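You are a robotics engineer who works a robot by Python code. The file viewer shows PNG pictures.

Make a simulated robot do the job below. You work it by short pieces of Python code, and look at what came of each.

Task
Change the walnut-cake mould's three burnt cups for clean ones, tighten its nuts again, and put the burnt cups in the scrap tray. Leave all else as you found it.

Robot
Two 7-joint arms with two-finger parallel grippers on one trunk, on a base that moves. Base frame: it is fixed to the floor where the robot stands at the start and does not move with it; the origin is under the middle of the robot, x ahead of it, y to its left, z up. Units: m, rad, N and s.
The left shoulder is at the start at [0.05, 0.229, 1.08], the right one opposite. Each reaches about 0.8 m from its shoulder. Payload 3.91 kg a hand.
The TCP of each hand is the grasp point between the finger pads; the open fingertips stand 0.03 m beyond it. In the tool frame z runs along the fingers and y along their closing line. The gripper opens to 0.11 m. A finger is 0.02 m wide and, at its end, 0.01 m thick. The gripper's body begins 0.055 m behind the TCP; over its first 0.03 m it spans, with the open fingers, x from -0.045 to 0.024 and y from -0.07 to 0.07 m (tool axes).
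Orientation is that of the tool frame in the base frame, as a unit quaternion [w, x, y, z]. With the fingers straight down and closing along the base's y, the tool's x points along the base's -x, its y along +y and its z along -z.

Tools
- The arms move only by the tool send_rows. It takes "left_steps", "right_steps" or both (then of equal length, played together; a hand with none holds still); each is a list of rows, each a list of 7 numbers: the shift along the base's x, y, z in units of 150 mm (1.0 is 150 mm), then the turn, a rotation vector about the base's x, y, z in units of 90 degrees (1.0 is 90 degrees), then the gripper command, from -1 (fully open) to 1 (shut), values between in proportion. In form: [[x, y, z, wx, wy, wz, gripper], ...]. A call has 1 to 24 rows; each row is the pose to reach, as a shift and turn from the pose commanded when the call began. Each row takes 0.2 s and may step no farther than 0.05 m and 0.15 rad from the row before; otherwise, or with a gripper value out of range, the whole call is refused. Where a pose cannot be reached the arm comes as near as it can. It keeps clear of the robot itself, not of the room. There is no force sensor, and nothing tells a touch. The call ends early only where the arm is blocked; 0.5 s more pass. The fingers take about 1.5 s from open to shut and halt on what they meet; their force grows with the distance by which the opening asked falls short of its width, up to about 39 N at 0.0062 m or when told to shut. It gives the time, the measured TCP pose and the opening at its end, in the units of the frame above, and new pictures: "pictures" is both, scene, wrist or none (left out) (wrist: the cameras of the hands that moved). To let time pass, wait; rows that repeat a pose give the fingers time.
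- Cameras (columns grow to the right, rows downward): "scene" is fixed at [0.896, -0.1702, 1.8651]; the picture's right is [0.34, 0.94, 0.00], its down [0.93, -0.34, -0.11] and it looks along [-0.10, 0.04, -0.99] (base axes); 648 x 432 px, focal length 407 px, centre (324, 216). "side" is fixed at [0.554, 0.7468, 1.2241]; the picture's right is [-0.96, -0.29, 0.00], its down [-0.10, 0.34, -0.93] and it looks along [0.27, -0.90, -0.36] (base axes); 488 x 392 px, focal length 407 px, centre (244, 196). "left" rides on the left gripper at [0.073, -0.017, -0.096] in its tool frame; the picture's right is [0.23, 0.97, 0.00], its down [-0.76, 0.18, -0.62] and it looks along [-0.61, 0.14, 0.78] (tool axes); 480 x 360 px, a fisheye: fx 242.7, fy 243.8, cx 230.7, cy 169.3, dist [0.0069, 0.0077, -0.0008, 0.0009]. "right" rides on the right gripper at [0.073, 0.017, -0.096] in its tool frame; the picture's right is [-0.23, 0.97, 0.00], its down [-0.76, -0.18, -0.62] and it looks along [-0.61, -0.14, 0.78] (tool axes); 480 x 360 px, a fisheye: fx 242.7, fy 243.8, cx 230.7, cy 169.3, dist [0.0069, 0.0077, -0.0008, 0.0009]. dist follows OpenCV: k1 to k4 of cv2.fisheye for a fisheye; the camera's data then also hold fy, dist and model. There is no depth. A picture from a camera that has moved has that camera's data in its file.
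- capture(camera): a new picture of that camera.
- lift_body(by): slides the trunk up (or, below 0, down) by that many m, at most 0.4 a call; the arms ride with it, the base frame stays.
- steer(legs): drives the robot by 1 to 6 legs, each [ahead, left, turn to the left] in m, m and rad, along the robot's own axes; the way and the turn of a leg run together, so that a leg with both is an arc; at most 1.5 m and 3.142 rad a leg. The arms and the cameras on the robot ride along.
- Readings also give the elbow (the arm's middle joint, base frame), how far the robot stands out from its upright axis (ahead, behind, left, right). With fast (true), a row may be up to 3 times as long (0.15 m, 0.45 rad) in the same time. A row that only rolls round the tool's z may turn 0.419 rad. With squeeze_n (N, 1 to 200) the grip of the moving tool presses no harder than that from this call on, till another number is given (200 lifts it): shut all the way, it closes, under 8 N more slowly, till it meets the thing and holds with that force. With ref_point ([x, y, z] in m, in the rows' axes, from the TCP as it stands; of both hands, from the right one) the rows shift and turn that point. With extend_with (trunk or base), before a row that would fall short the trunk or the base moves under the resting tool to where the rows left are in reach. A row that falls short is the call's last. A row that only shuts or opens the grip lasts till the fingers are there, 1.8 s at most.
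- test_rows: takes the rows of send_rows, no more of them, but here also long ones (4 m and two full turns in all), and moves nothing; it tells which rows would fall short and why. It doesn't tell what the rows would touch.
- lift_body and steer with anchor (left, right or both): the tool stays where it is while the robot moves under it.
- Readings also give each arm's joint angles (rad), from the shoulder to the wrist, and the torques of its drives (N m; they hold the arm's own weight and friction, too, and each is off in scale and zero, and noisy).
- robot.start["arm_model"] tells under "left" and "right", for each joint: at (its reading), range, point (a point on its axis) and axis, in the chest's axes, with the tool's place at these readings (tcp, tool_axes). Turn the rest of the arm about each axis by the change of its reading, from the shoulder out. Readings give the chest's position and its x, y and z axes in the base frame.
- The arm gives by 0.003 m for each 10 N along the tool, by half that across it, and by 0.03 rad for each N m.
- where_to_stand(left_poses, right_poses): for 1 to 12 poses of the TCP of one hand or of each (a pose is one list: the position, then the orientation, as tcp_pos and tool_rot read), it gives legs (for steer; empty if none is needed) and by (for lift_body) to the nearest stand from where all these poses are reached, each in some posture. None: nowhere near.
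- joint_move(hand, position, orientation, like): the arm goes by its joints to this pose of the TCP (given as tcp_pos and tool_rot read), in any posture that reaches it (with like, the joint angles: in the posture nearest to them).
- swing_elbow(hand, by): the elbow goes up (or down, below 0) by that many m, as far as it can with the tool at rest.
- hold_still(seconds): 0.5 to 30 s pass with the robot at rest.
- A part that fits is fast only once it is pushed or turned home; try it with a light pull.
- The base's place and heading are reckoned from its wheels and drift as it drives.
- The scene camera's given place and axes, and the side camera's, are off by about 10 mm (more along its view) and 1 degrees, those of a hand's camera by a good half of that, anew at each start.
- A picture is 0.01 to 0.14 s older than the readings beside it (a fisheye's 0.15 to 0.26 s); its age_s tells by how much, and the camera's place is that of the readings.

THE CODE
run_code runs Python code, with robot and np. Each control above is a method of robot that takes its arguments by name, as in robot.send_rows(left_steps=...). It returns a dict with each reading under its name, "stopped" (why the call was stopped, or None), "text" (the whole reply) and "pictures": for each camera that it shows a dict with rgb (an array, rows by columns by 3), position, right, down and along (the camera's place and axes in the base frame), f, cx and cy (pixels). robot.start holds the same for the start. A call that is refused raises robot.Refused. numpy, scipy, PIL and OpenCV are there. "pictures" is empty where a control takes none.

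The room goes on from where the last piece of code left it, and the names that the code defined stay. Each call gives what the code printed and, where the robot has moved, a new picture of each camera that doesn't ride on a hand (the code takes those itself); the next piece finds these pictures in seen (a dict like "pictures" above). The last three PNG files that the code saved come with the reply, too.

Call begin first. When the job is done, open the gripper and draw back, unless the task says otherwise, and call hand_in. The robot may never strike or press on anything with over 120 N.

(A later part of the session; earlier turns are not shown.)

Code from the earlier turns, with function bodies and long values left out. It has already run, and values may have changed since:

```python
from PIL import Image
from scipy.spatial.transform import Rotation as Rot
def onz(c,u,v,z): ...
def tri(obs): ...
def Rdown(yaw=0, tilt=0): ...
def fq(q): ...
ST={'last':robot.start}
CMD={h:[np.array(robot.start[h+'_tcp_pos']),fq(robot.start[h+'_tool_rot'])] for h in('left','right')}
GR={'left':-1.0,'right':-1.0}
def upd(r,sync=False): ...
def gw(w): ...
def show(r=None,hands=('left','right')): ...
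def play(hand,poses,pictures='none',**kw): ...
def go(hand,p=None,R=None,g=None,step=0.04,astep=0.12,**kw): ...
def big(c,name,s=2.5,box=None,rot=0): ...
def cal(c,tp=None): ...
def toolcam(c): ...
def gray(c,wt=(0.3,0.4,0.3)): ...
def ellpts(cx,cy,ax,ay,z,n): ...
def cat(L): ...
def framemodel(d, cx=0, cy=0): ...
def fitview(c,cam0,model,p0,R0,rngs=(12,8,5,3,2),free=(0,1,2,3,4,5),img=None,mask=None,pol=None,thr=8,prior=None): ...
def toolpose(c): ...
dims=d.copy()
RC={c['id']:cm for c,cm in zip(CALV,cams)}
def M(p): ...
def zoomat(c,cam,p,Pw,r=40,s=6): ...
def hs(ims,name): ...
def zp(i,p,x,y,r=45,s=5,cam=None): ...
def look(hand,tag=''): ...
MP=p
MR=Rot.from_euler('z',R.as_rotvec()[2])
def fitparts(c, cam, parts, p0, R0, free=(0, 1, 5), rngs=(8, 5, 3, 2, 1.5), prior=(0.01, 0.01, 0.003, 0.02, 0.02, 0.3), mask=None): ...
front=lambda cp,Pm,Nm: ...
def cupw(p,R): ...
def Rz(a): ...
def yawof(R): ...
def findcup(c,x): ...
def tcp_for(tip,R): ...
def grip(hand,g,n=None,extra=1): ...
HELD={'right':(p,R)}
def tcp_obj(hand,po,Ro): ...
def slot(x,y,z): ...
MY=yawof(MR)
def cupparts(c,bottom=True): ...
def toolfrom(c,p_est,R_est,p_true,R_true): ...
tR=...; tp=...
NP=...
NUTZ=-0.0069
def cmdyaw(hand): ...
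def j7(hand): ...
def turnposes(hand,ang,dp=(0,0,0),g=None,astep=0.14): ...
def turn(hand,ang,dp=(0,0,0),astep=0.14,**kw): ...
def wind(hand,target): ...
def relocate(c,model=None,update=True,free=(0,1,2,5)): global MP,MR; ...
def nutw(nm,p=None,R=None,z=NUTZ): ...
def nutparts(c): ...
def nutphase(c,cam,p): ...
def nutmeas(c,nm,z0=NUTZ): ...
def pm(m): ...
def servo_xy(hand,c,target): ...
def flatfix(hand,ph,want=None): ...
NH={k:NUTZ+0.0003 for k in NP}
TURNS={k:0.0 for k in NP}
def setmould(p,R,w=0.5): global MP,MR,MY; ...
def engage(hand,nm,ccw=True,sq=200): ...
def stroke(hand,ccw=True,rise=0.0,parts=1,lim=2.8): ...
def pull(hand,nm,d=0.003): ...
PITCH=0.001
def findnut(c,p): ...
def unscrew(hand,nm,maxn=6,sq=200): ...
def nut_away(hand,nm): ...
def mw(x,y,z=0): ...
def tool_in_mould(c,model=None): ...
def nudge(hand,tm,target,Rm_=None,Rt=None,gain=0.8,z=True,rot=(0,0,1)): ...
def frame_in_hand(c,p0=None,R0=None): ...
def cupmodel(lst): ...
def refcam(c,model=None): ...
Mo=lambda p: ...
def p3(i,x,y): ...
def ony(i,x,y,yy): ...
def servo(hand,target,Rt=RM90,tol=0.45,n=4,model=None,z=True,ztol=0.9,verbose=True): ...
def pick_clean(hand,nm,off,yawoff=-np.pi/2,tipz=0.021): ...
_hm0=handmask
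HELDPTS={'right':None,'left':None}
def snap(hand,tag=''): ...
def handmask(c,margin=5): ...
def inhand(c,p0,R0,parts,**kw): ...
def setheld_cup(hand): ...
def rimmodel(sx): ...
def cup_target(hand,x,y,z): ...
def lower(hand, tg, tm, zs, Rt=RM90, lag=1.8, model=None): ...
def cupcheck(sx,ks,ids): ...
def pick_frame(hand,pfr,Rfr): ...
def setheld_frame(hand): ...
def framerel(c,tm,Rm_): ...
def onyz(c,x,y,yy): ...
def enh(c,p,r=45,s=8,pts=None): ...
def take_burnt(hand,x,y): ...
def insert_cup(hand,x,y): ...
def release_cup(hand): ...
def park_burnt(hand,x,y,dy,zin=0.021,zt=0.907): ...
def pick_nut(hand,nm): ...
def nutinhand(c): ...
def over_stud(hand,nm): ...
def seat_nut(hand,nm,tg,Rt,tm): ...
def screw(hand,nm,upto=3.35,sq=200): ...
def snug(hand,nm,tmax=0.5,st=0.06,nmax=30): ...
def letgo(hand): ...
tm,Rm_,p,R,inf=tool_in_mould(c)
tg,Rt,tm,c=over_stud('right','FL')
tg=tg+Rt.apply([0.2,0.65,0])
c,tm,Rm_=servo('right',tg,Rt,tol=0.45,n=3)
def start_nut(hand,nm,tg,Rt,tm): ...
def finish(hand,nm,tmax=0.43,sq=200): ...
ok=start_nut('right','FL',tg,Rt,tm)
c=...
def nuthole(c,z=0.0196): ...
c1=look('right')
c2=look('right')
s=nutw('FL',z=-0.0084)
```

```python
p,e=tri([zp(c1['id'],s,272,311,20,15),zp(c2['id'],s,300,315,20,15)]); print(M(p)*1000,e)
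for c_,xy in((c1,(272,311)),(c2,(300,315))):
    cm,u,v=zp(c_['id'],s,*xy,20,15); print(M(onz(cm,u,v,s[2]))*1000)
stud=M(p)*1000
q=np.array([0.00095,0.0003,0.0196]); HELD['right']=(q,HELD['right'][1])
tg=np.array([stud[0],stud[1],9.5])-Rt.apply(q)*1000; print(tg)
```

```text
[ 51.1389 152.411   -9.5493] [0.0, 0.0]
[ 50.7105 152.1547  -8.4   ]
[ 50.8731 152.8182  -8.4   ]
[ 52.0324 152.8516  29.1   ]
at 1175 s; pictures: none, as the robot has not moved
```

```python
def feel_in(hand,tg,Rt,zf):
    # light push on the tip, small circles until the nut drops
    c=look(hand); tm,Rm_,p,R,inf=tool_in_mould(c); z0=tm[2]*1000; p0=CMD[hand][0].copy()
    for rad in(0.8,1.3,1.8):
        poses=[(p0+[rad/1000*np.cos(a),rad/1000*np.sin(a),0],CMD[hand][1],GR[hand]) for a in np.linspace(0,2*np.pi,13)]+[(p0,CMD[hand][1],GR[hand])]
        play(hand,poses); c=look(hand); tm,Rm_,p,R,inf=tool_in_mould(c); print('  circle',rad,np.round(tm*1000,2),ST['last'][hand+'_joint torques'])
        if tm[2]*1000<z0-1.0: return True,tm
    return False,tm
def seat_nut(hand,nm,tg,Rt,tm):
    zf=HELD[hand][0][2]*1000
    ok,c,tm,Rm_=lower(hand,tg,tm,[zf+z for z in(7,5,3)],Rt,lag=1.5)
    if not ok:
        ok,tm=feel_in(hand,tg,Rt,zf); tg=tm*1000
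    if ok: ok,c,tm,Rm_=lower(hand,tm*1000,tm,[zf+z for z in(1,-1,-3,-4.5)],Rt)
    h=(Rm_.apply(HELD[hand][0])+tm)*1000; print('nut at',h); return h,c
go('right',mw(*tg)+[0,0,0.008],MR*Rt,step=0.006); c,tm,Rm_=servo('right',tg+[0,0,8],Rt,tol=0.6,n=3)
go('right',CMD['right'][0]+[0,0,-0.008],step=0.003); c,tm,Rm_=servo('right',tg,Rt,tol=0.35,n=5)
ok=start_nut('right','FL',tg,Rt,tm); print(ok)
```

```text
servo [ 51.12 151.64  37.1 ] [-2.6  2.9  8.3] 102 0.1
  servo [ 51.57 153.2   37.13] [-2.6  1.7 -0.4] 95 0.1
  servo [ 51.5  153.56  29.08] [-3.   2.1 -1.3] 91 0.13
  servo [ 52.14 152.72  28.95] [-2.4  1.1 -0.3] 91 0.12
  z 26.6 [ 52.01 152.88  27.27] [-3.4  1.4 -1.2] [10.81, -0.31, 7.24, 1.05, -0.05, -0.04, -0.03] 90
  z 24.6 [ 51.97 152.89  25.83] [-2.9  0.8 -1. ] [10.06, -0.59, 6.7, 0.81, -0.14, -0.13, -0.03] 88
  z 22.6 [ 51.65 152.94  25.37] [ 0.7  1.6 -0.2] [9.55, -1.31, 6.23, 0.66, -0.17, -0.58, -0.02] 90
  circle 0.8 [ 51.39 152.56  22.91] [11.03, -0.67, 7.6, 0.32, -0.48, -0.5, -0.02]
  z 20.6 [ 51.36 152.6   21.32] [-0.4 -2.3 -1.4] [10.94, -1.04, 7.49, 0.34, -0.51, -0.6, -0.03] 88
  z 18.6 [ 50.69 152.25  18.48] [-0.   0.2 -3.9] [11.2, -1.31, 8.02, 0.74, -0.34, -0.58, -0.03] 86
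  z 16.6 [ 50.7  152.24  18.46] [-0.1  0.2 -3.9] [10.54, -0.87, 7.17, 0.15, -0.51, -0.69, -0.02] 86
nut at [ 49.8164 151.7934  -1.1362]
-5.415 [(0.05, 0.0253), (0.06, 0.0253), (0.05, 0.0253), (0.05, 0.0253)]
mould [ 0.7311 -0.2781  0.8326] -0.1592 48 0.22 | nut [ 0.8066 -0.1363  0.8295] h -3.08 22 0.26 crest -0.0 deg amp 0.14
[10.21, -2.19, 6.09, 1.81, -0.42, -0.58, -0.01]
mould [ 0.7318 -0.2792  0.8329] -0.1562 49 0.34 | nut [ 0.8068 -0.1371  0.8299] h -2.97 23 0.23 crest 0.9 deg amp 0.13
pull: rose 0.5 mm, torque +1.6
True
at 1203 s; pictures: scene, side, a.png
```

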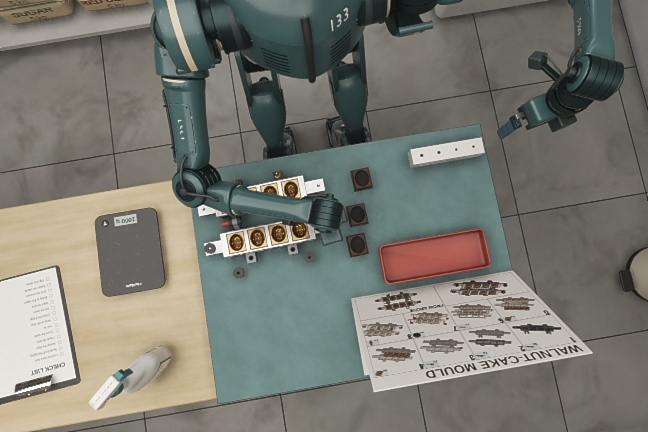

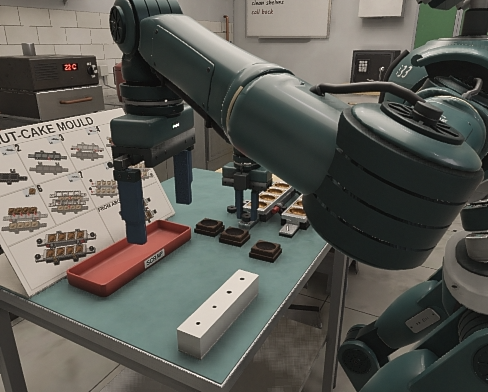

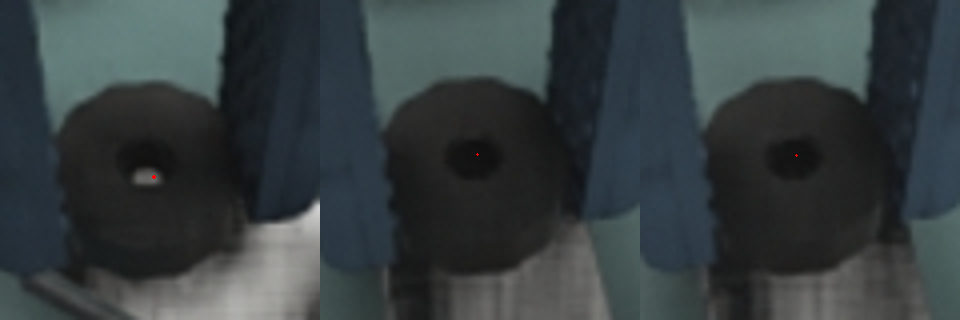

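```python
NP['FL']=np.array([0.0508,0.1523])
def nutmeas(c,nm,z0=NUTZ,free=True):
    p,R,inf=relocate(c); n0=nutw(nm,p,R,z0)
    q,_,i2=fitparts(c,cal(c),nutparts(c),n0,Rz(0),free=(0,1,2),rngs=(6,3,2,1.5),prior=(0.002,0.002,0.0002,1,1,1) if free else (0.00005,0.00005,0.01,1,1,1))
    ph,am=nutphase(c,cal(c),q)
    return dict(p=p,R=R,N=inf['N'],med=inf['med'],n=q,h=q[2]-p[2],nN=i2['N'],nmed=i2['med'],ph=ph,am=am,rel=R.inv().apply(q-p))
def pm(m): print('mould',m['p'],round(yawof(m['R']),4),m['N'],round(m['med'],2),'| nut',np.round(m['rel']*1000,2),m['nN'],m['nmed'],'crest %.1f'%np.degrees(m['ph']))
def pull(hand,nm,d=0.003):
    c0=look(hand); tm0=tool_in_mould(c0)[0]; t0=ST['last'][hand+'_joint torques'][0]; p0=CMD[hand][0].copy()
    go(hand,p0+[0,0,d],step=0.0015); c=look(hand); tm1=tool_in_mould(c)[0]; m=nutmeas(c,nm,tm1[2]-0.0198,False)
    print('pull: rose %.1f mm, torque %+.1f'%((tm1[2]-tm0[2])*1000,ST['last'][hand+'_joint torques'][0]-t0))
    m['rose']=tm1[2]-tm0[2]
    return c,m,p0
grip('right',gw(0.038)); NH['FL']=-0.0033
screw('right','FL'); done,c,m=finish('right','FL'); print(done); zoomat(c,cal(c),m['n'],m['n'][None],50,6).save('b.png')
```

```text
mould [ 0.7313 -0.2791  0.8325] -0.1717 114 0.12 | nut [ 50.44 152.36  -3.29] 40 0.27 crest 2.0
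grip 0.0267
FL turns 1.69 [(0.04, 0.0267), (0.07, 0.0267), (0.07, 0.0267), (0.05, 0.0267)]
mould [ 0.7306 -0.2775  0.832 ] -0.1693 114 0.12 | nut [ 50.51 152.33  -4.11] 41 0.27 crest 3.2
grip 0.0264
FL turns 2.52 [(0.07, 0.0264), (0.06, 0.0265), (0.04, 0.0261), (0.08, 0.0251)]
mould [ 0.7315 -0.2772  0.8327] -0.1687 113 0.09 | nut [ 50.51 152.32  -4.93] 42 0.17 crest -13.0
grip 0.025
FL turns 3.39 [(0.05, 0.025), (0.06, 0.025), (0.05, 0.025), (0.06, 0.025)]
mould [ 0.7304 -0.2777  0.8324] -0.1684 114 0.1 | nut [ 50.44 152.27  -5.8 ] 41 0.19 crest 2.5
grip 0.0267
[(3.42, 0.04), (3.45, 0.05), (3.48, 0.06), (3.51, 0.01), (3.55, 0.01), (3.58, 0.07), (3.61, 0.03), (3.64, 0.03), (3.67, 0.04), (3.7, 0.03), (3.74, 0.08), (3.77, 0.06), (3.8, 0.05), (3.83, 0.08), (3.86, 0.06), (3.9, 0.04), (3.93, 0.08), (3.96, 0.08), (3.99, 0.14), (4.02, 0.18), (4.06, 0.19), (4.09, 0.2), (4.12, 0.23), (4.15, 0.28), (4.17, 0.26), (4.18, 0.29), (4.2, 0.34), (4.21, 0.34), (4.23, 0.36)]
mould [ 0.7303 -0.2774  0.8329] -0.1582 48 0.26 | nut [ 51.64 152.35  -6.6 ] 13 0.22 crest -1.2
[11.33, -3.69, 7.74, 4.2, -0.16, -0.67, 0.19] 2.763 0.0268
mould [ 0.7306 -0.2773  0.8322] -0.169 114 0.1 | nut [ 50.69 152.39  -6.59] 40 0.28 crest -1.0
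grip 0.0268
[(4.26, 0.22), (4.29, 0.2), (4.33, 0.46)]
mould [ 0.7292 -0.2772  0.8336] -0.1609 194 0.21 | nut [ 52.07 151.99  -6.6 ] 24 0.27 crest 8.5
[12.15, -0.98, 9.45, 1.18, -0.15, -0.5, 0.23] -1.751 0.025
True
at 1310 s; pictures: scene, side, b.png
```

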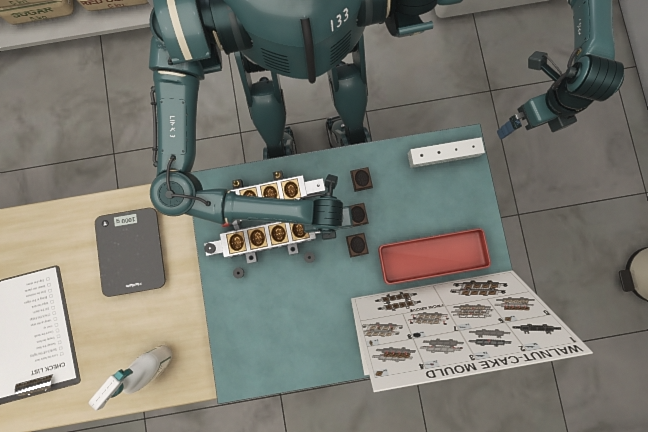

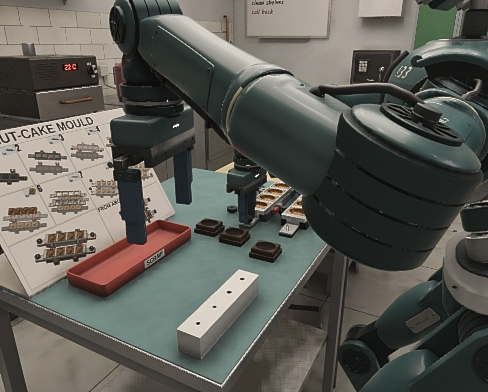

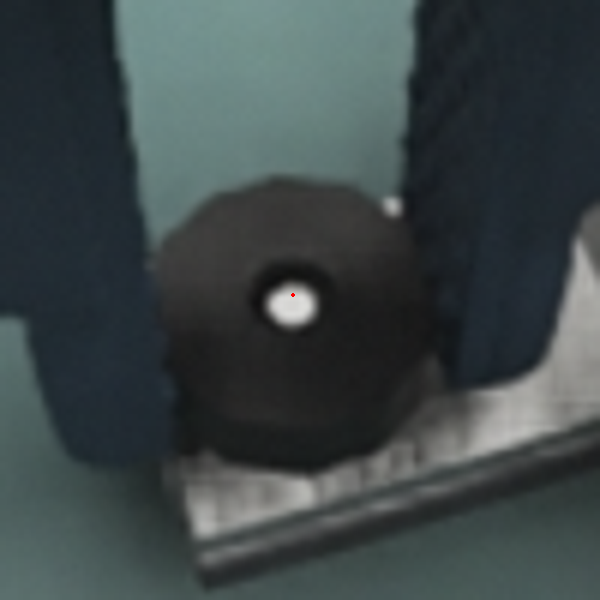

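```python
letgo('right')
MODEL=lambda: cat([framemodel(dims,-0.052),cupmodel([(-1,0),(-1,1),(-1,2),(-1,3)])])
go('right',mw(10,20,100),Rdown(MY-0.1),gw(0.1)); c=look('right'); tm,Rm_,p,R,inf=tool_in_mould(c); print(p,R.as_rotvec(),inf['N'],inf['med']); setmould(p,R,0.8)
p2,R2,i2=fitview(c,cal(c),framemodel(dims,0.052),p,R,rngs=(4,2,1.5),prior=[0.003,0.003,0.001,0.002,0.002,0.02]); print('far frame rel',(R.inv().apply(R2.apply([0.052,0,0])+p2-p))*1000,(R.inv()*R2).as_rotvec()*1000)
big(c,'b.png',2.5,(0,0,480,240),180)
c=pick_nut('right','NR'); tg,Rt,tm,c=over_stud('right','NR')
Image.open('a.png').save('c.png')
ok=start_nut('right','NR',tg,Rt,tm); print(ok)
```

```text
[ 0.7299 -0.2781  0.8324] [-0.0002  0.     -0.1604] 249 0.13802630709625155
far frame rel [52.5811  0.3613 -0.1214] [-0.1066 -0.0473 -5.5989]
nut [ 0.8401 -0.391   0.815 ] 40 0.18 [ 1.0761 -0.2419]
at [ -0.4846   0.5716 -20.6823]
in hand [ 0.0289  0.046  22.1098] 26 0.14 0.0268
  servo [ -53.15 -152.17   55.22] [-2.4  2.1 10.1] 289 0.22
  servo [ -51.96 -151.53   53.85] [-2.9  1.5  1.2] 287 0.2
  servo [ -51.79 -151.29   31.11] [-2.4  2.1  1.5] 252 0.23
  servo [ -51.75 -151.33   31.27] [-2.4  2.3  1.6] 253 0.25
  servo [ -51.9  -152.38   30.92] [-3.   2.7  1.6] 249 0.21
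nut over stud [ -51.8752 -152.2811    8.8064]
  z 29.1 [ -51.93 -152.35   29.83] [-2.4  0.9  1.6] [5.62, 3.72, 6.37, 0.79, -0.05, -0.03, -0.03] 250
  z 27.1 [ -51.88 -152.28   28.01] [-2.5  2.2  1.6] [5.67, 3.75, 6.33, 0.83, -0.06, -0.03, -0.02] 242
  z 25.1 [ -51.72 -152.26   26.62] [-3.6  1.5  0.8] [5.61, 3.65, 6.31, 0.86, -0.04, -0.03, -0.02] 238
  circle 0.8 [ -52.22 -152.01   26.06] [5.46, 4.03, 6.27, 0.72, -0.06, -0.02, -0.05]
  circle 1.3 [ -51.55 -152.1    26.52] [5.38, 4.13, 6.32, 0.71, -0.05, -0.05, -0.02]
  circle 1.8 [ -51.12 -151.69   26.05] [5.3, 4.42, 6.2, 0.37, -0.13, -0.02, -0.03]
nut at [ -51.1277 -151.5743    3.9382]
False
at 1346 s; pictures: scene, side, b.png, c.png, a.png
```

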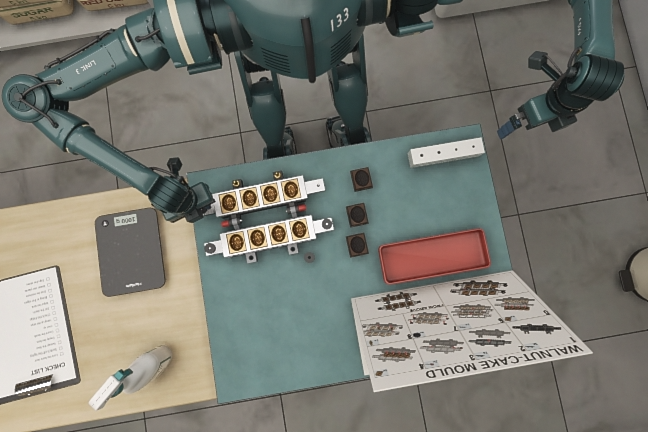

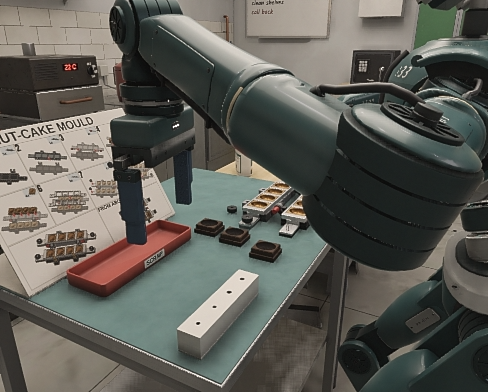

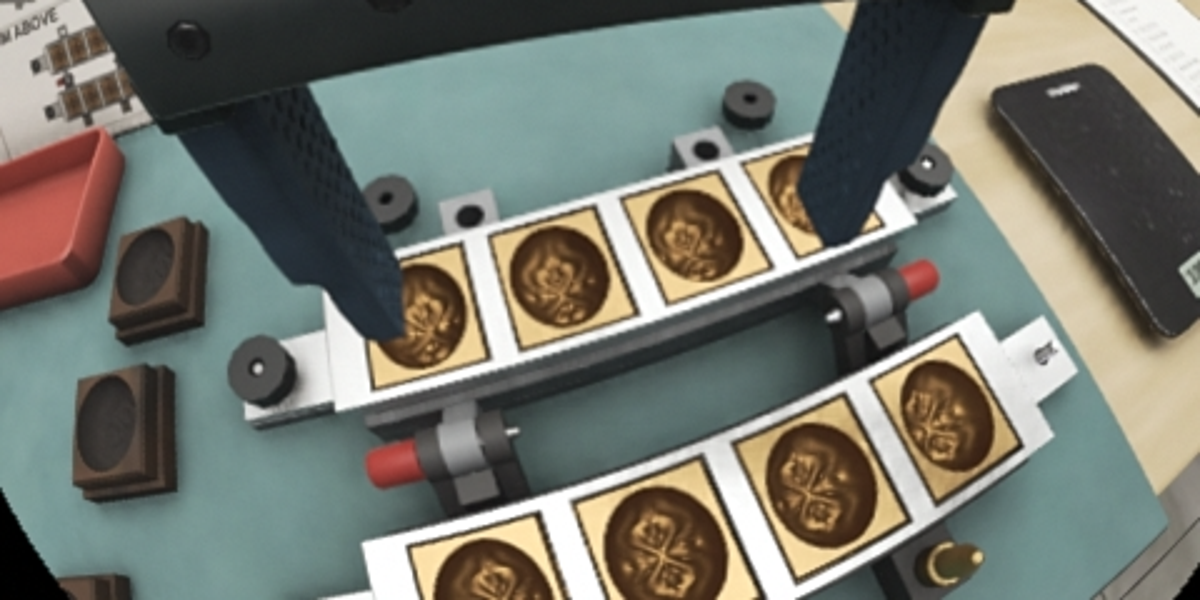

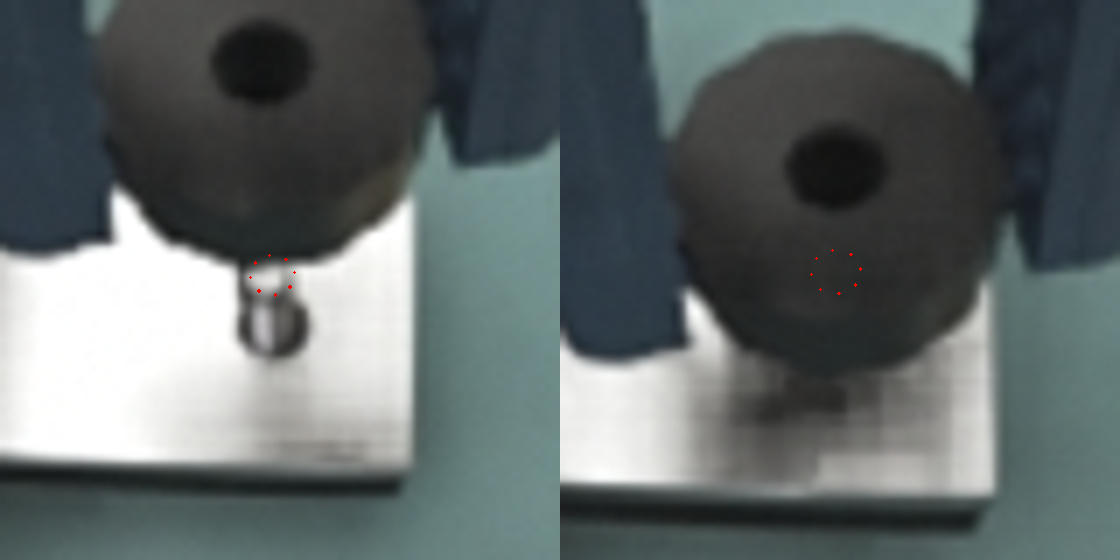

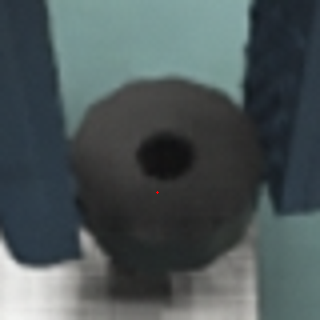

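```python
HELDPTS['right']=[np.vstack([ellpts(0,0,0.0145,0.0145,0.021+z,16)[0] for z in(0,0.012)])]
def seat_nut(hand,nm,tg,Rt,tm):
    zf=HELD[hand][0][2]*1000
    ok,c,tm,Rm_=lower(hand,tg,tm,[zf+z for z in(6.5,4,1.5)],Rt,lag=2.2)
    if not ok:
        ok,tm=feel_in(hand,tg,Rt,zf)
    if ok: ok,c,tm,Rm_=lower(hand,tm*1000,tm,[zf+z for z in(-1,-3,-4.5)],Rt,lag=2.2)
    h=(Rm_.apply(HELD[hand][0])+tm)*1000; print('nut at',h); return h,c
go('right',CMD['right'][0]+[0,0,0.005],step=0.003); tg=tg+Rt.apply([0.2,0.3,0]); c,tm,Rm_=servo('right',tg,Rt,tol=0.45,n=4,z=False)
ok=start_nut('right','NR',tg,Rt,tm); print(ok)
```

```text
servo [ -51.52 -152.09   30.15] [-3.8  1.6  1.2] 249 0.24
  servo [ -52.24 -150.94   31.24] [-2.6  1.   1.6] 253 0.26
  servo [ -52.51 -151.96   31.08] [-2.   1.9 -6.6] 250 0.24
  servo [ -52.41 -151.98   31.84] [-2.7  1.5  1.5] 258 0.26
  z 28.6 [ -52.37 -151.9    28.12] [-2.5  1.8  1.9] [5.51, 4.03, 6.32, 0.82, -0.05, -0.03, -0.02] 244
  z 26.1 [ -52.21 -152.62   26.33] [-4.2  1.7  1.3] [5.06, 5.0, 5.78, 0.52, -0.12, 0.14, -0.03] 234
  z 23.6 [ -52.38 -152.13   23.35] [-1.2  1.9  2. ] [5.51, 4.4, 6.27, 0.79, -0.1, 0.01, -0.02] 226
  z 21.1 [ -52.62 -151.8    21.5 ] [-3.   1.5  1.4] [5.37, 3.68, 6.09, 0.71, -0.03, 0.07, 0.0] 216
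  z 19.1 [ -52.19 -151.6    19.38] [-3.9  0.6  0.2] [5.28, 5.02, 5.86, 0.67, -0.07, 0.17, 0.0] 209
  z 17.6 [ -52.16 -151.58   19.37] [-4.4  1.6  0.1] [4.78, 5.31, 5.22, -0.09, -0.33, 0.37, 0.02] 210
nut at [ -52.1635 -151.4471   -2.7411]
-5.399 [(0.07, 0.0263), (0.04, 0.0262), (0.06, 0.0252), (0.04, 0.0252)]
mould [ 0.7287 -0.2788  0.8329] -0.1624 9 0.07 | nut [ -51.89 -150.93   -3.01] 24 0.24 crest -12.2
[4.28, 9.34, 4.71, -0.74, -0.67, 0.67, -0.02]
pull: rose 0.0 mm, torque +1.4
False
at 1368 s; pictures: scene, side, a.png
```

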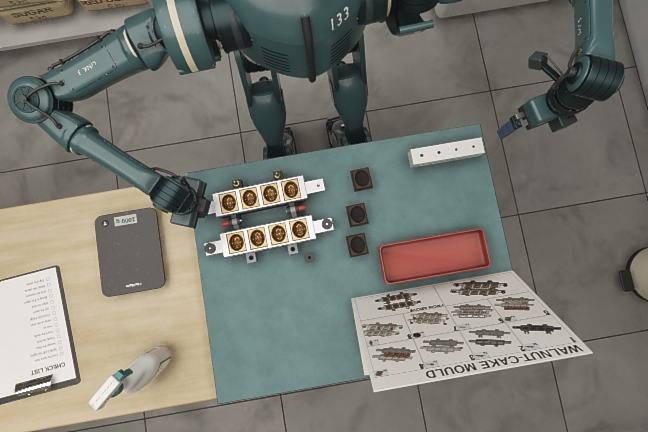

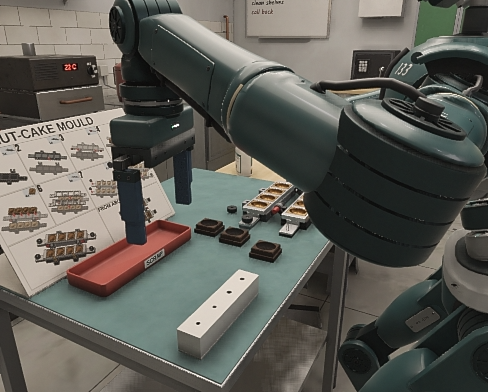

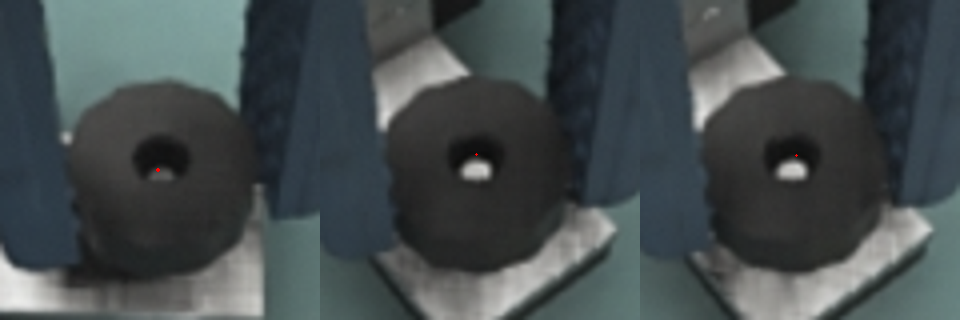

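```python
grip('right',gw(0.038)); NH['NR']=-0.0033
screw('right','NR'); p_=CMD['right'][0]; go('right',[p_[0],p_[1],0.90],step=0.012)
c=pick_nut('right','NL'); tg,Rt,tm,c=over_stud('right','NL')
Image.open('a.png').save('c.png')
ok=start_nut('right','NL',tg,Rt,tm); print(ok)
```

```text
mould [ 0.7293 -0.2786  0.8324] -0.1632 251 0.24 | nut [ -52.24 -151.05   -3.3 ] 41 0.22 crest -12.9
grip 0.0251
NR turns 1.72 [(0.06, 0.0251), (0.05, 0.0251), (0.04, 0.0251), (0.02, 0.0251)]
mould [ 0.7284 -0.2782  0.8324] -0.1616 253 0.23 | nut [ -52.15 -151.23   -4.16] 42 0.24 crest 2.7
grip 0.0269
NR turns 2.55 [(0.02, 0.0269), (0.05, 0.0269), (0.05, 0.0269), (0.07, 0.0269)]
mould [ 0.7292 -0.278   0.8324] -0.1628 249 0.23 | nut [ -52.11 -151.25   -4.99] 37 0.21 crest 5.2
grip 0.0263
NR turns 3.38 [(0.06, 0.0263), (0.06, 0.0263), (0.05, 0.0262), (0.05, 0.0259)]
numpy/_core/fromnumeric.py:3860: RuntimeWarning: Mean of empty slice.
  return _methods._mean(a, axis=axis, dtype=dtype,
numpy/_core/_methods.py:144: RuntimeWarning: invalid value encountered in scalar divide
  ret = ret.dtype.type(ret / rcount)
nut [ 0.8686 -0.2082  0.815 ] 0 nan [172.6402 168.8558]
Traceback (most recent call last):
  File "code80", line 4, in <module>
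    c=pick_nut('right','NL'); tg,Rt,tm,c=over_stud('right','NL')
  File "code68", line 4, in pick_nut
    q,inf=findnut(c,q); tp,_=toolpose(c); d=q-tp; print('nut',q,inf['N'],inf['med'],d[:2]*1000); assert np.abs(d[:2]).max()<0.005
                                                                                                        ^^^^^^^^^^^^^^^^^^^^^^^^^
AssertionError
at 1429 s; pictures: scene, side
```

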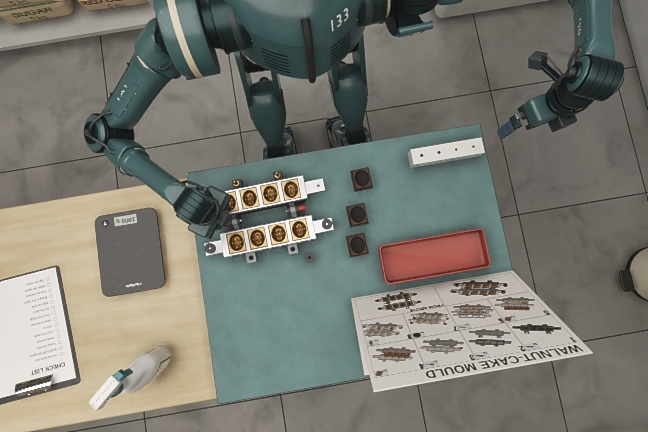

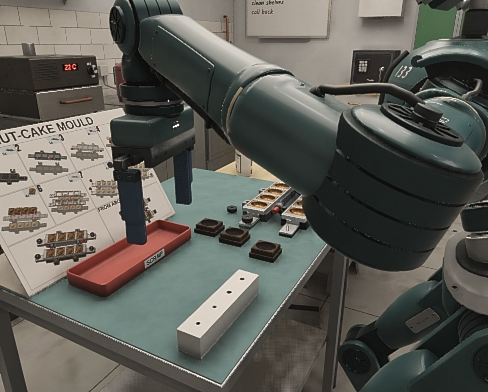

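```python
r=upd(robot.hold_still(seconds=0.5)); print(r['text']); print(CMD['right'][0],cmdyaw('right'))
c=snap('right'); big(c,'a.png',2.5,(0,0,480,240),180)
```

```text
clock: 1429.3
left_tcp_pos: [0.7777, 0.3274, 1.0501]
left_tool_rot: [0.0, 0.001, 1.0, -0.002]
left_width: 0.1101
left_joint angles: [2.012, 1.539, -1.655, 1.984, -1.407, 1.888, -2.51]
left_joint torques: [6.14, -3.64, 6.62, -1.25, -0.06, 0.07, -0.14]
left_elbow: [0.5376, 0.4777, 1.1443]
right_tcp_pos: [0.6958, -0.3775, 0.8656]
right_tool_rot: [0.003, -0.369, 0.929, 0.004]
right_width: 0.0402
right_joint angles: [0.469, 0.925, -0.494, 2.108, -2.035, 1.897, 2.99]
right_joint torques: [6.51, 7.76, 5.67, 2.65, -0.06, -0.04, -0.02]
right_elbow: [0.4524, -0.5259, 0.9652]
trunk travel left (down, up): [-0.352, 0.151]
robot x, y, heading: [0.3725, -0.0339, -0.162]
stands out: [0.432, 0.295, 0.597, 0.546]
chest position: [0.373, -0.0361, 1.1315]
chest axes: [[0.987, -0.1607, 0.0], [0.1607, 0.987, 0.0], [0.0, 0.0, 1.0]]
[ 0.8686 -0.2082  0.857 ] -0.16241898989050294
at 1429 s; pictures: scene, side, a.png
```

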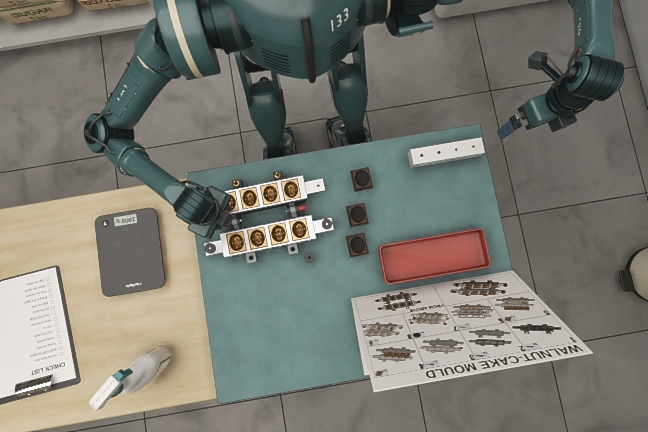

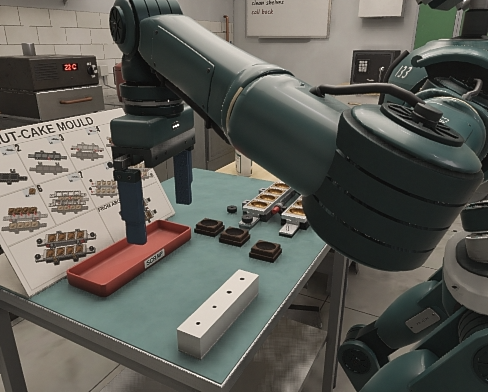

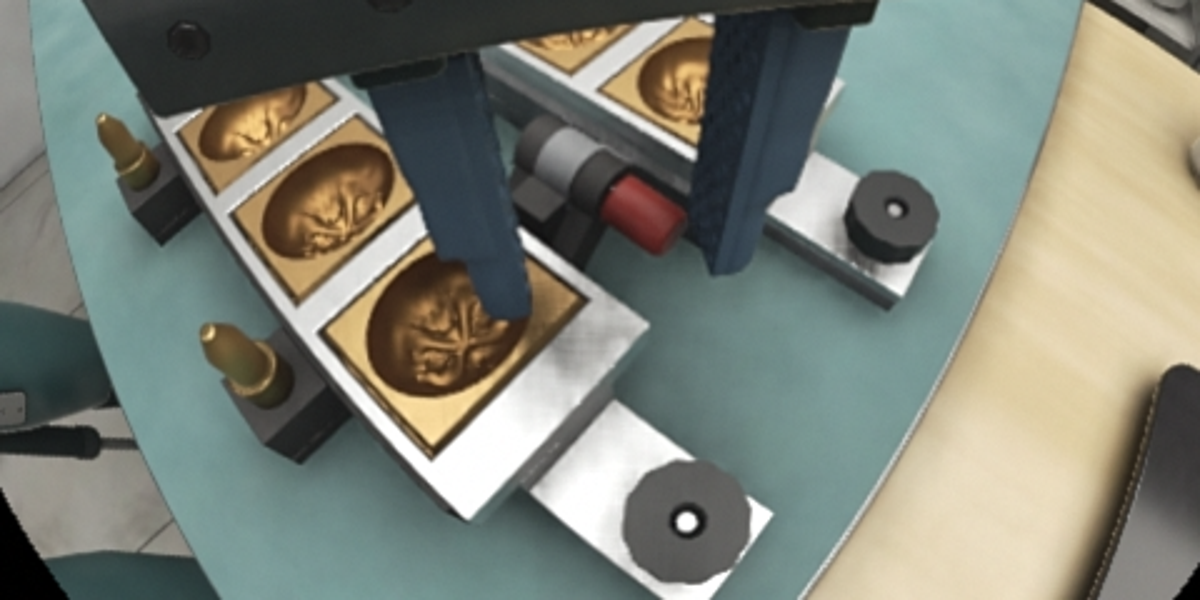

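```python
CMD['right']=[np.array(r['right_tcp_pos']),Rdown(yawof(fq(r['right_tool_rot'])*Rdown(0).inv()))]
_play0=play
def play(hand,poses,pictures='none',**kw):
    r=None
    for i in range(0,len(poses),24):
        r=_play0(hand,poses[i:i+24],**kw)
        e=np.linalg.norm(np.array(r[hand+'_tcp_pos'])-poses[i:i+24][-1][0]); er=(fq(r[hand+'_tool_rot'])*poses[i:i+24][-1][1].inv()).magnitude()
        if r['stopped'] or e>0.009 or er>0.06:
            CMD[hand]=[np.array(r[hand+'_tcp_pos']),fq(r[hand+'_tool_rot'])]; print(r['text'])
            raise RuntimeError('move fell short by %.4f m %.3f rad'%(e,er))
    return r
go('right',CMD['right'][0]+[0,0,0.05],step=0.015); wind('right',0.0)
r=upd(robot.swing_elbow(hand='right',by=0.12)); print(r['text'])
c=look('right'); tp,tR=toolpose(c); print((tp-CMD['right'][0])*1000,(tR*CMD['right'][1].inv()).as_rotvec()*1000)
```

```text
clock: 1430.3
left_tcp_pos: [0.7777, 0.3274, 1.05]
left_tool_rot: [0.0, 0.001, 1.0, -0.002]
left_width: 0.1101
left_joint angles: [2.012, 1.539, -1.656, 1.986, -1.407, 1.887, -2.51]
left_joint torques: [5.87, -3.32, 6.65, -1.14, -0.07, 0.05, -0.13]
left_elbow: [0.5366, 0.4804, 1.1452]
right_tcp_pos: [0.6971, -0.3799, 0.9054]
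right_tool_rot: [0.004, -0.369, 0.929, 0.004]
right_width: 0.0402
right_joint angles: [0.543, 0.909, -0.436, 2.129, -1.962, 2.009, 3.012]
right_joint torques: [6.82, 6.69, 5.34, 1.88, -0.09, 0.0, 0.0]
right_elbow: [0.4636, -0.5274, 0.9701]
right hand out of reach, approached as far as the arm can: row 4 (row 4: joint 6, 7 at its end (1 is at the shoulder); short by 0.013 m and 0.0 rad)
right joints allow a turn about the tool's z of: [0.0, -6.109]
trunk travel left (down, up): [-0.352, 0.151]
robot x, y, heading: [0.3724, -0.0339, -0.162]
stands out: [0.433, 0.295, 0.597, 0.543]
chest position: [0.373, -0.036, 1.1319]
chest axes: [[0.987, -0.1607, 0.0], [0.1607, 0.987, 0.0], [0.0, 0.0, 1.0]]
Traceback (most recent call last):
  File "code82", line 13, in <module>
    go('right',CMD['right'][0]+[0,0,0.05],step=0.015); wind('right',0.0)
    ~~^^^^^^^^^^^^^^^^^^^^^^^^^^^^^^^^^^^^^^^^^^^^^^^
  File "code6", line 30, in go
    return play(hand,mkrows(hand,[(p,R,g)],step,astep),**kw)
  File "code82", line 11, in play
    raise RuntimeError('move fell short by %.4f m %.3f rad'%(e,er))
RuntimeError: move fell short by 0.0106 m 0.011 rad
at 1430 s; pictures: scene, side
```

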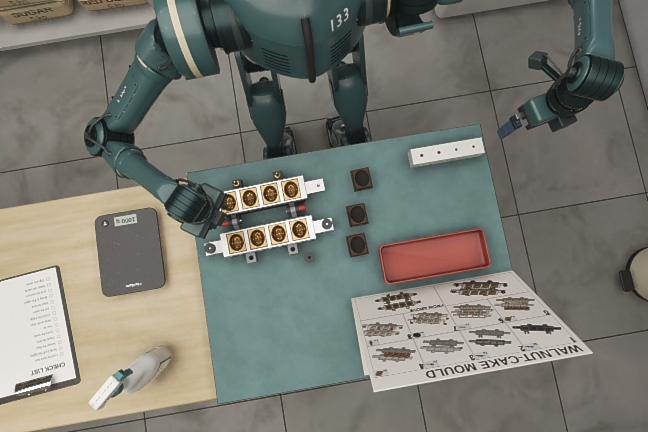

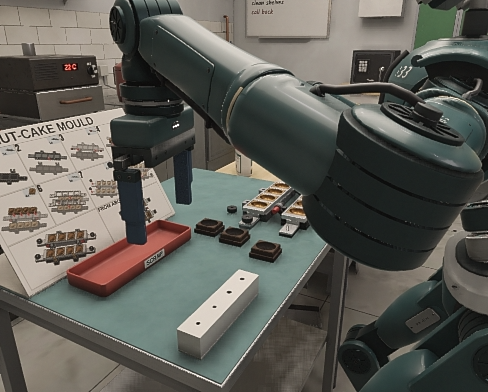

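```python
r=ST['last']; CMD['right']=[np.array(r['right_tcp_pos']),Rdown(yawof(fq(r['right_tool_rot'])*Rdown(0).inv()))]
wind('right',0.5); show(hands=['right'])
r=upd(robot.swing_elbow(hand='right',by=0.15)); print(r['text'])
c=look('right'); tp,tR=toolpose(c); print((tp-CMD['right'][0])*1000,(tR*CMD['right'][1].inv()).as_rotvec()*1000)
```

```text
right [ 0.6986 -0.3806  0.9043] [ 0.001  0.998  0.064 -0.007] w 0.0402 q [0.829, 1.1, -0.833, 2.117, -1.805, 1.785, 0.585] tq [7.09, 5.7, 6.03, 1.66, -0.17, 0.02, -0.08]
stopped None clock 1432.3
clock: 1434.4
left_tcp_pos: [0.7777, 0.3274, 1.0501]
left_tool_rot: [0.0, 0.001, 1.0, -0.002]
left_width: 0.1101
left_joint angles: [2.007, 1.539, -1.653, 1.986, -1.407, 1.887, -2.51]
left_joint torques: [6.05, -3.53, 6.66, -1.2, -0.08, 0.07, -0.12]
left_elbow: [0.5358, 0.4804, 1.1436]
right_tcp_pos: [0.6987, -0.3807, 0.9044]
right_tool_rot: [0.001, 0.998, 0.061, -0.007]
right_width: 0.0402
right_joint angles: [1.403, 1.201, -1.51, 2.119, -1.665, 1.531, 0.632]
right_joint torques: [6.7, 1.58, 6.64, 0.18, -0.07, -0.05, -0.02]
right_elbow: [0.4691, -0.5715, 1.1096]
trunk travel left (down, up): [-0.352, 0.151]
robot x, y, heading: [0.3725, -0.0339, -0.162]
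stands out: [0.476, 0.295, 0.597, 0.574]
chest position: [0.3744, -0.0388, 1.1315]
chest axes: [[0.987, -0.1607, 0.0], [0.1607, 0.987, 0.0], [0.0, 0.0, 1.0]]
[ 1.002  -0.6325 -0.9188] [-1.8454 13.6232 -3.5279]
at 1435 s; pictures: scene, side
```

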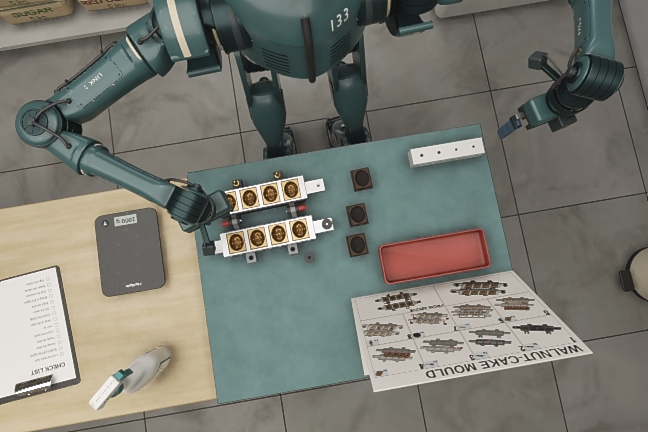

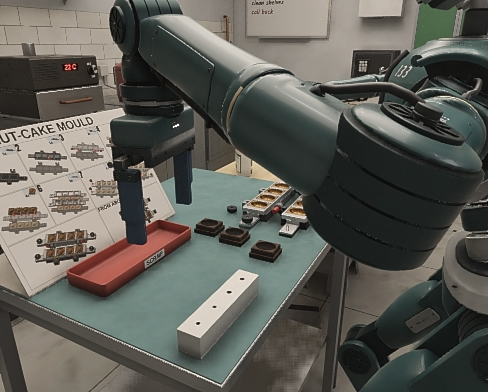

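```python
def resync(hand,center,yaws):
    E=[];D=[]
    for k,yw in enumerate(yaws):
        go(hand,np.array(center)+[0.012*(-1)**k,0.012*(-1)**(k//2),0.005*(-1)**k],Rdown(yw)); c=look(hand); tp,tR=toolpose(c)
        E.append((CMD[hand][1].inv()*tR).as_rotvec()); D.append(tp-CMD[hand][0])
    E=np.array(E);D=np.array(D); print(E*1000,D*1000)
    CMD[hand]=[CMD[hand][0]+D.mean(0),CMD[hand][1]*Rot.from_rotvec(E.mean(0))]; return c
c=resync('right',mw(10,-20,100),[MY-3.9,MY-3.1,MY-2.3,MY-1.5,MY-0.7,MY])
tm,Rm_,p,R,inf=tool_in_mould(c); print(p,R.as_rotvec(),inf['N'],inf['med'],MP,MY); big(c,'b.png',2.5,(0,0,480,240),180)
c=pick_nut('right','NL'); tg,Rt,tm,c=over_stud('right','NL')
```

```text
[[ -6.4771 -11.0391   1.1251]
 [ -5.1851  -8.828   -3.4737]
 [ -2.063  -10.8674  -3.2675]
 [  1.7589  -7.6741  -0.57  ]
 [ -1.7485 -10.6357  -0.6411]
 [ -2.69   -15.6765  -0.8022]] [[-0.9036  1.7047 -0.664 ]
 [-0.3158  1.1227 -2.5306]
 [-1.6286  0.9754 -2.0194]
 [ 0.3046  1.6424 -1.7305]
 [-0.2526  1.2478 -1.5734]
 [-0.1571  0.0207 -3.0495]]
[ 0.7302 -0.2785  0.832 ] [-0.0002  0.0001 -0.1633] 275 0.18683572220106434 [ 0.7291 -0.2781  0.8329] -0.16241898989050296
nut [ 0.8681 -0.2079  0.815 ] 40 0.22 [ 0.7909 -0.025 ]
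at [ -0.7436   0.4029 -19.7337]
in hand [ 0.857   0.1404 19.6481] 25 0.2 0.0265
  servo [-51.62 151.8   51.92] [-1.6  2.5  2.1] 103 0.19
  servo [-51.3  152.82  51.51] [-0.9  1.2  2. ] 101 0.18
  servo [-51.17 152.64  28.6 ] [-1.5  1.2  2.2] 102 0.18
nut over stud [-51.6624 151.9631   8.9488]
at 1465 s; pictures: scene, side, b.png, a.png
```

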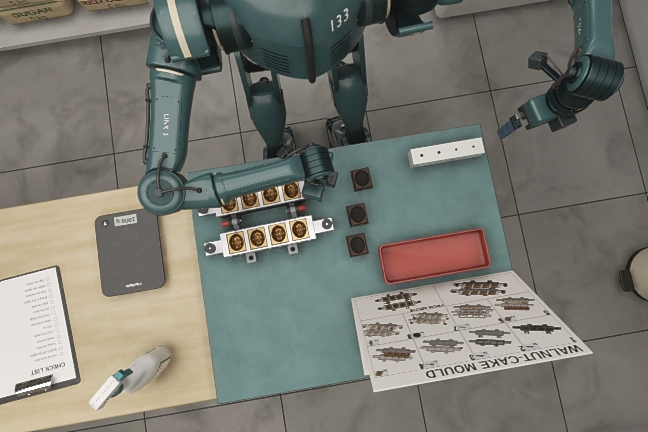

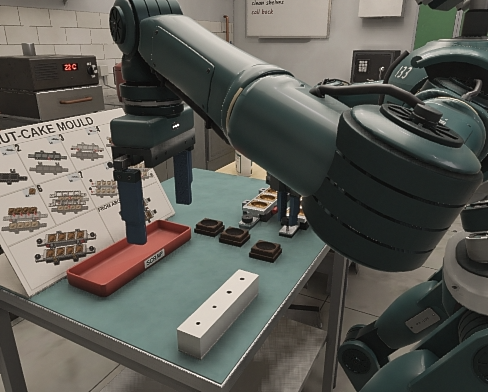

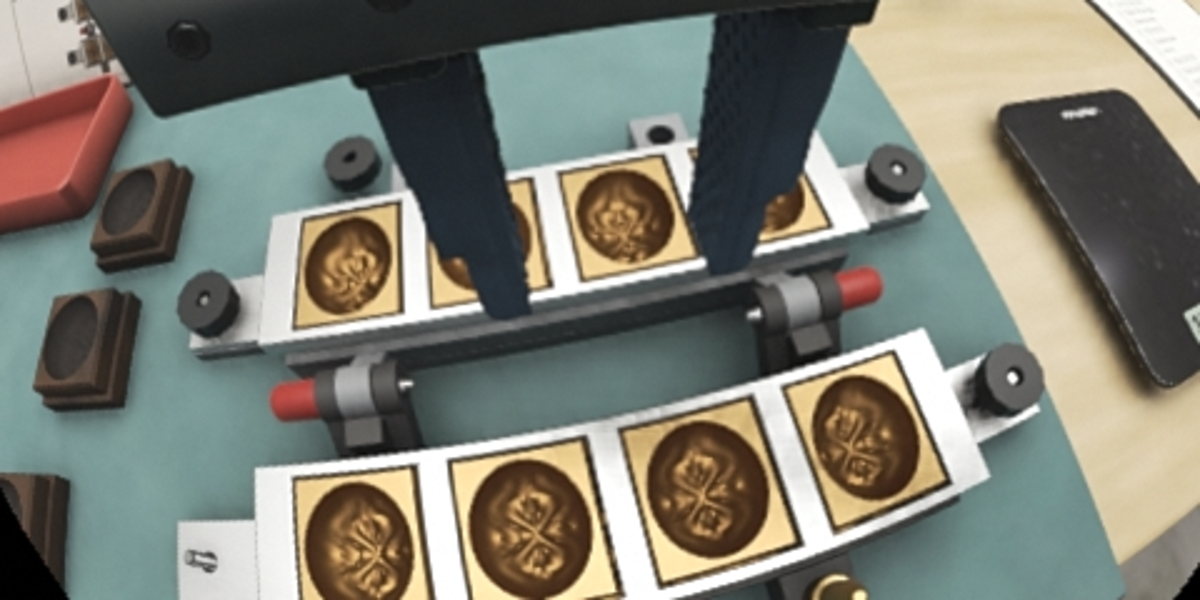

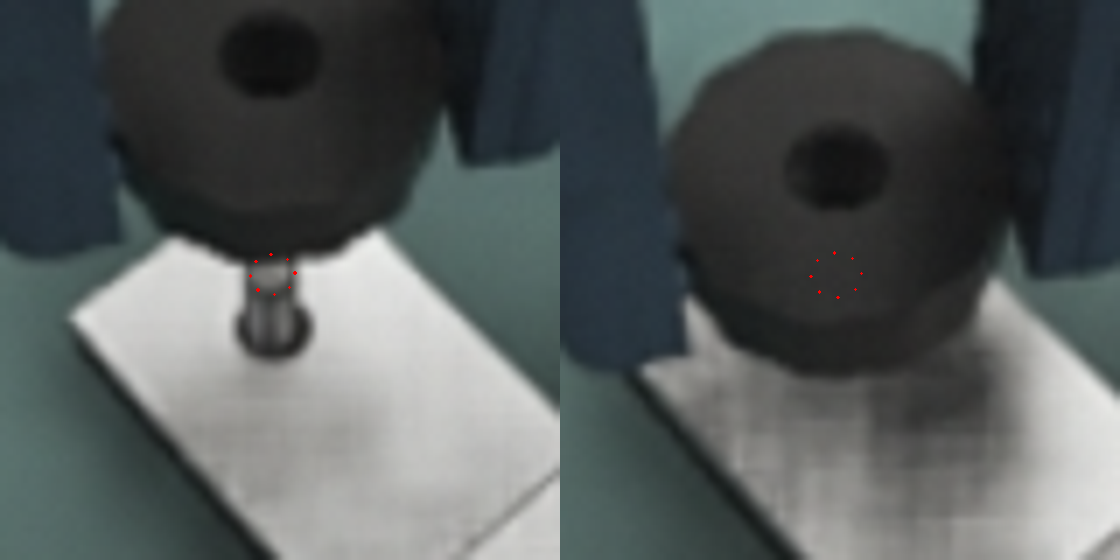

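```python
ok=start_nut('right','NL',tg,Rt,tm); print(ok); show(hands=['right']); print(ST['last']['right_elbow'])
```

```text
z 26.1 [-51.07 152.58  26.97] [-1.5  1.5  2.1] [9.24, -0.38, 6.87, 1.05, -0.05, -0.03, -0.02] 102
  z 23.6 [-52.04 152.77  24.45] [-0.5  2.1  2.6] [9.16, 0.05, 6.8, 1.0, -0.05, -0.04, -0.03] 99
  z 21.1 [-51.99 152.74  21.81] [-1.   1.4  2.4] [9.19, -0.27, 6.85, 1.13, -0.06, -0.03, -0.02] 99
  z 18.6 [-51.53 152.18  19.16] [-2.3  1.2  2.2] [9.19, 1.09, 6.54, 0.73, -0.12, 0.23, -0.02] 99
  z 16.6 [-51.65 152.53  17.91] [-1.6  0.4  2.3] [9.01, 0.85, 6.03, -0.15, -0.46, 0.07, -0.05] 98
  z 15.1 [-51.7  152.54  17.93] [-1.4  1.3  2.6] [7.75, 0.18, 4.72, 0.11, -0.27, -0.14, -0.04] 98
nut at [-52.1923 151.8657  -1.7229]
-5.401999999999999 [(0.05, 0.0265), (0.06, 0.0265), (0.05, 0.0265), (0.07, 0.0265)]
mould [ 0.73   -0.279   0.8325] -0.1629 52 0.25 | nut [-51.49 151.82  -2.99] 24 0.18 crest -10.1
[7.27, 0.12, 4.49, 1.1, -0.31, -0.09, 0.02]
pull: rose -0.0 mm, torque +1.0
True
right [ 0.7033 -0.1196  0.8498] [ 0.     0.791 -0.612  0.   ] w 0.0265 q [1.037, 0.363, -1.332, 2.004, -2.016, 1.799, 2.683] tq [7.94, -1.83, 5.74, 1.45, -0.42, -0.46, -0.05]
stopped None clock 1483.8
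[0.6242, -0.4027, 0.979]
at 1484 s; pictures: scene, side, a.png
```

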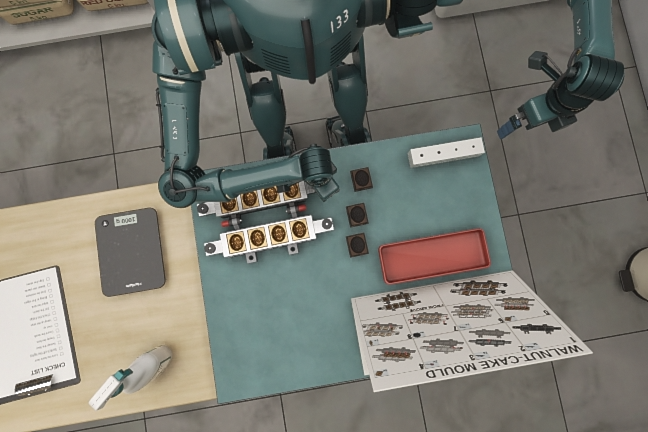

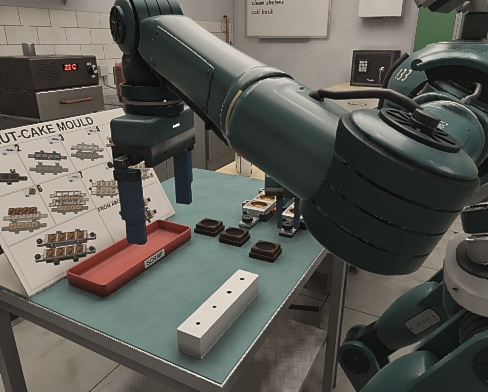

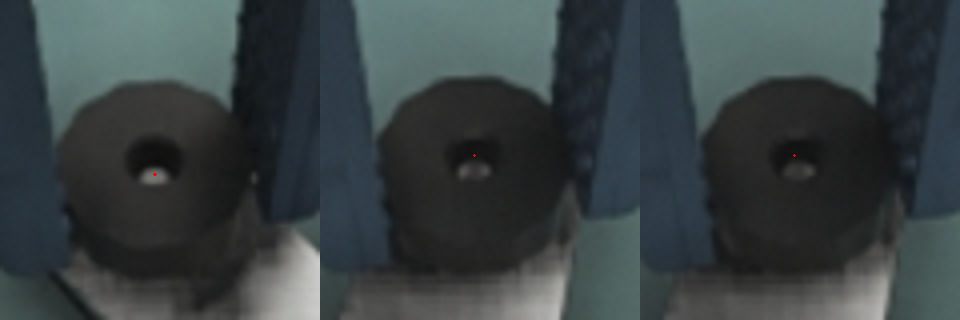

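```python
_wind0=wind
def wind(hand,target):
    r=_wind0(hand,target); z=ST['last'][hand+'_elbow'][2]
    if z<1.06:
        upd(robot.swing_elbow(hand=hand,by=1.13-z)); print('elbow',z,'->',ST['last'][hand+'_elbow'][2]); r=_wind0(hand,target)
    return r
grip('right',gw(0.038)); NH['NL']=-0.0033
screw('right','NL'); done,c,m=finish('right','NL'); print(done); zoomat(c,cal(c),m['n'],m['n'][None],50,6).save('a.png'); print(ST['last']['right_elbow'])
```

```text
mould [ 0.7291 -0.2785  0.8325] -0.1653 123 0.16 | nut [-51.93 152.33  -3.29] 35 0.19 crest -8.3
grip 0.0264
NL turns 1.69 [(0.05, 0.0264), (0.07, 0.0264), (0.05, 0.0265), (0.04, 0.0264)]
mould [ 0.7291 -0.2784  0.8322] -0.1646 122 0.19 | nut [-52.08 152.32  -4.11] 36 0.21 crest -3.4
grip 0.0248
NL turns 2.53 [(0.07, 0.0248), (0.03, 0.0248), (0.06, 0.0248), (0.02, 0.0248)]
mould [ 0.7284 -0.2779  0.8318] -0.1655 122 0.17 | nut [-51.97 152.37  -4.93] 38 0.2 crest -8.2
grip 0.0269
NL turns 3.35 [(-0.02, 0.0269), (0.04, 0.0269), (0.05, 0.0269), (0.05, 0.0269)]
mould [ 0.7295 -0.2784  0.8327] -0.1641 122 0.19 | nut [-51.98 152.21  -5.75] 38 0.18 crest -4.0
grip 0.0267
[(3.38, 0.07), (3.42, 0.05), (3.45, 0.06), (3.48, 0.06), (3.51, 0.05), (3.54, 0.06), (3.57, 0.07), (3.61, 0.09), (3.64, 0.08), (3.67, 0.08), (3.7, 0.06), (3.73, 0.06), (3.77, 0.06), (3.8, 0.01), (3.83, 0.07), (3.86, 0.06), (3.89, 0.06), (3.92, 0.09), (3.96, 0.14), (3.99, 0.13), (4.02, 0.18), (4.05, -0.09), (4.08, 0.2), (4.12, 0.2), (4.15, 0.25), (4.18, 0.31), (4.2, 0.39)]
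mould [ 0.7293 -0.2787  0.8328] -0.165 52 0.22 | nut [-51.56 152.25  -6.59] 22 0.31 crest 5.8
[9.24, -2.59, 7.66, 3.02, -0.22, -0.68, 0.17] 2.714 0.0252
mould [ 0.7294 -0.278   0.833 ] -0.163 119 0.17 | nut [-52.   152.32  -6.57] 39 0.38 crest 6.1
grip 0.0249
[(4.23, 0.36), (4.24, 0.45)]
mould [ 0.7293 -0.2775  0.8322] -0.1656 124 0.2 | nut [-52.08 152.65  -6.6 ] 12 0.17 crest -12.7
[8.86, 0.26, 6.66, 0.62, -0.02, -0.03, 0.26] -2.356 0.0249
True
[0.6613, -0.4133, 1.0817]
at 1591 s; pictures: scene, side, a.png
```

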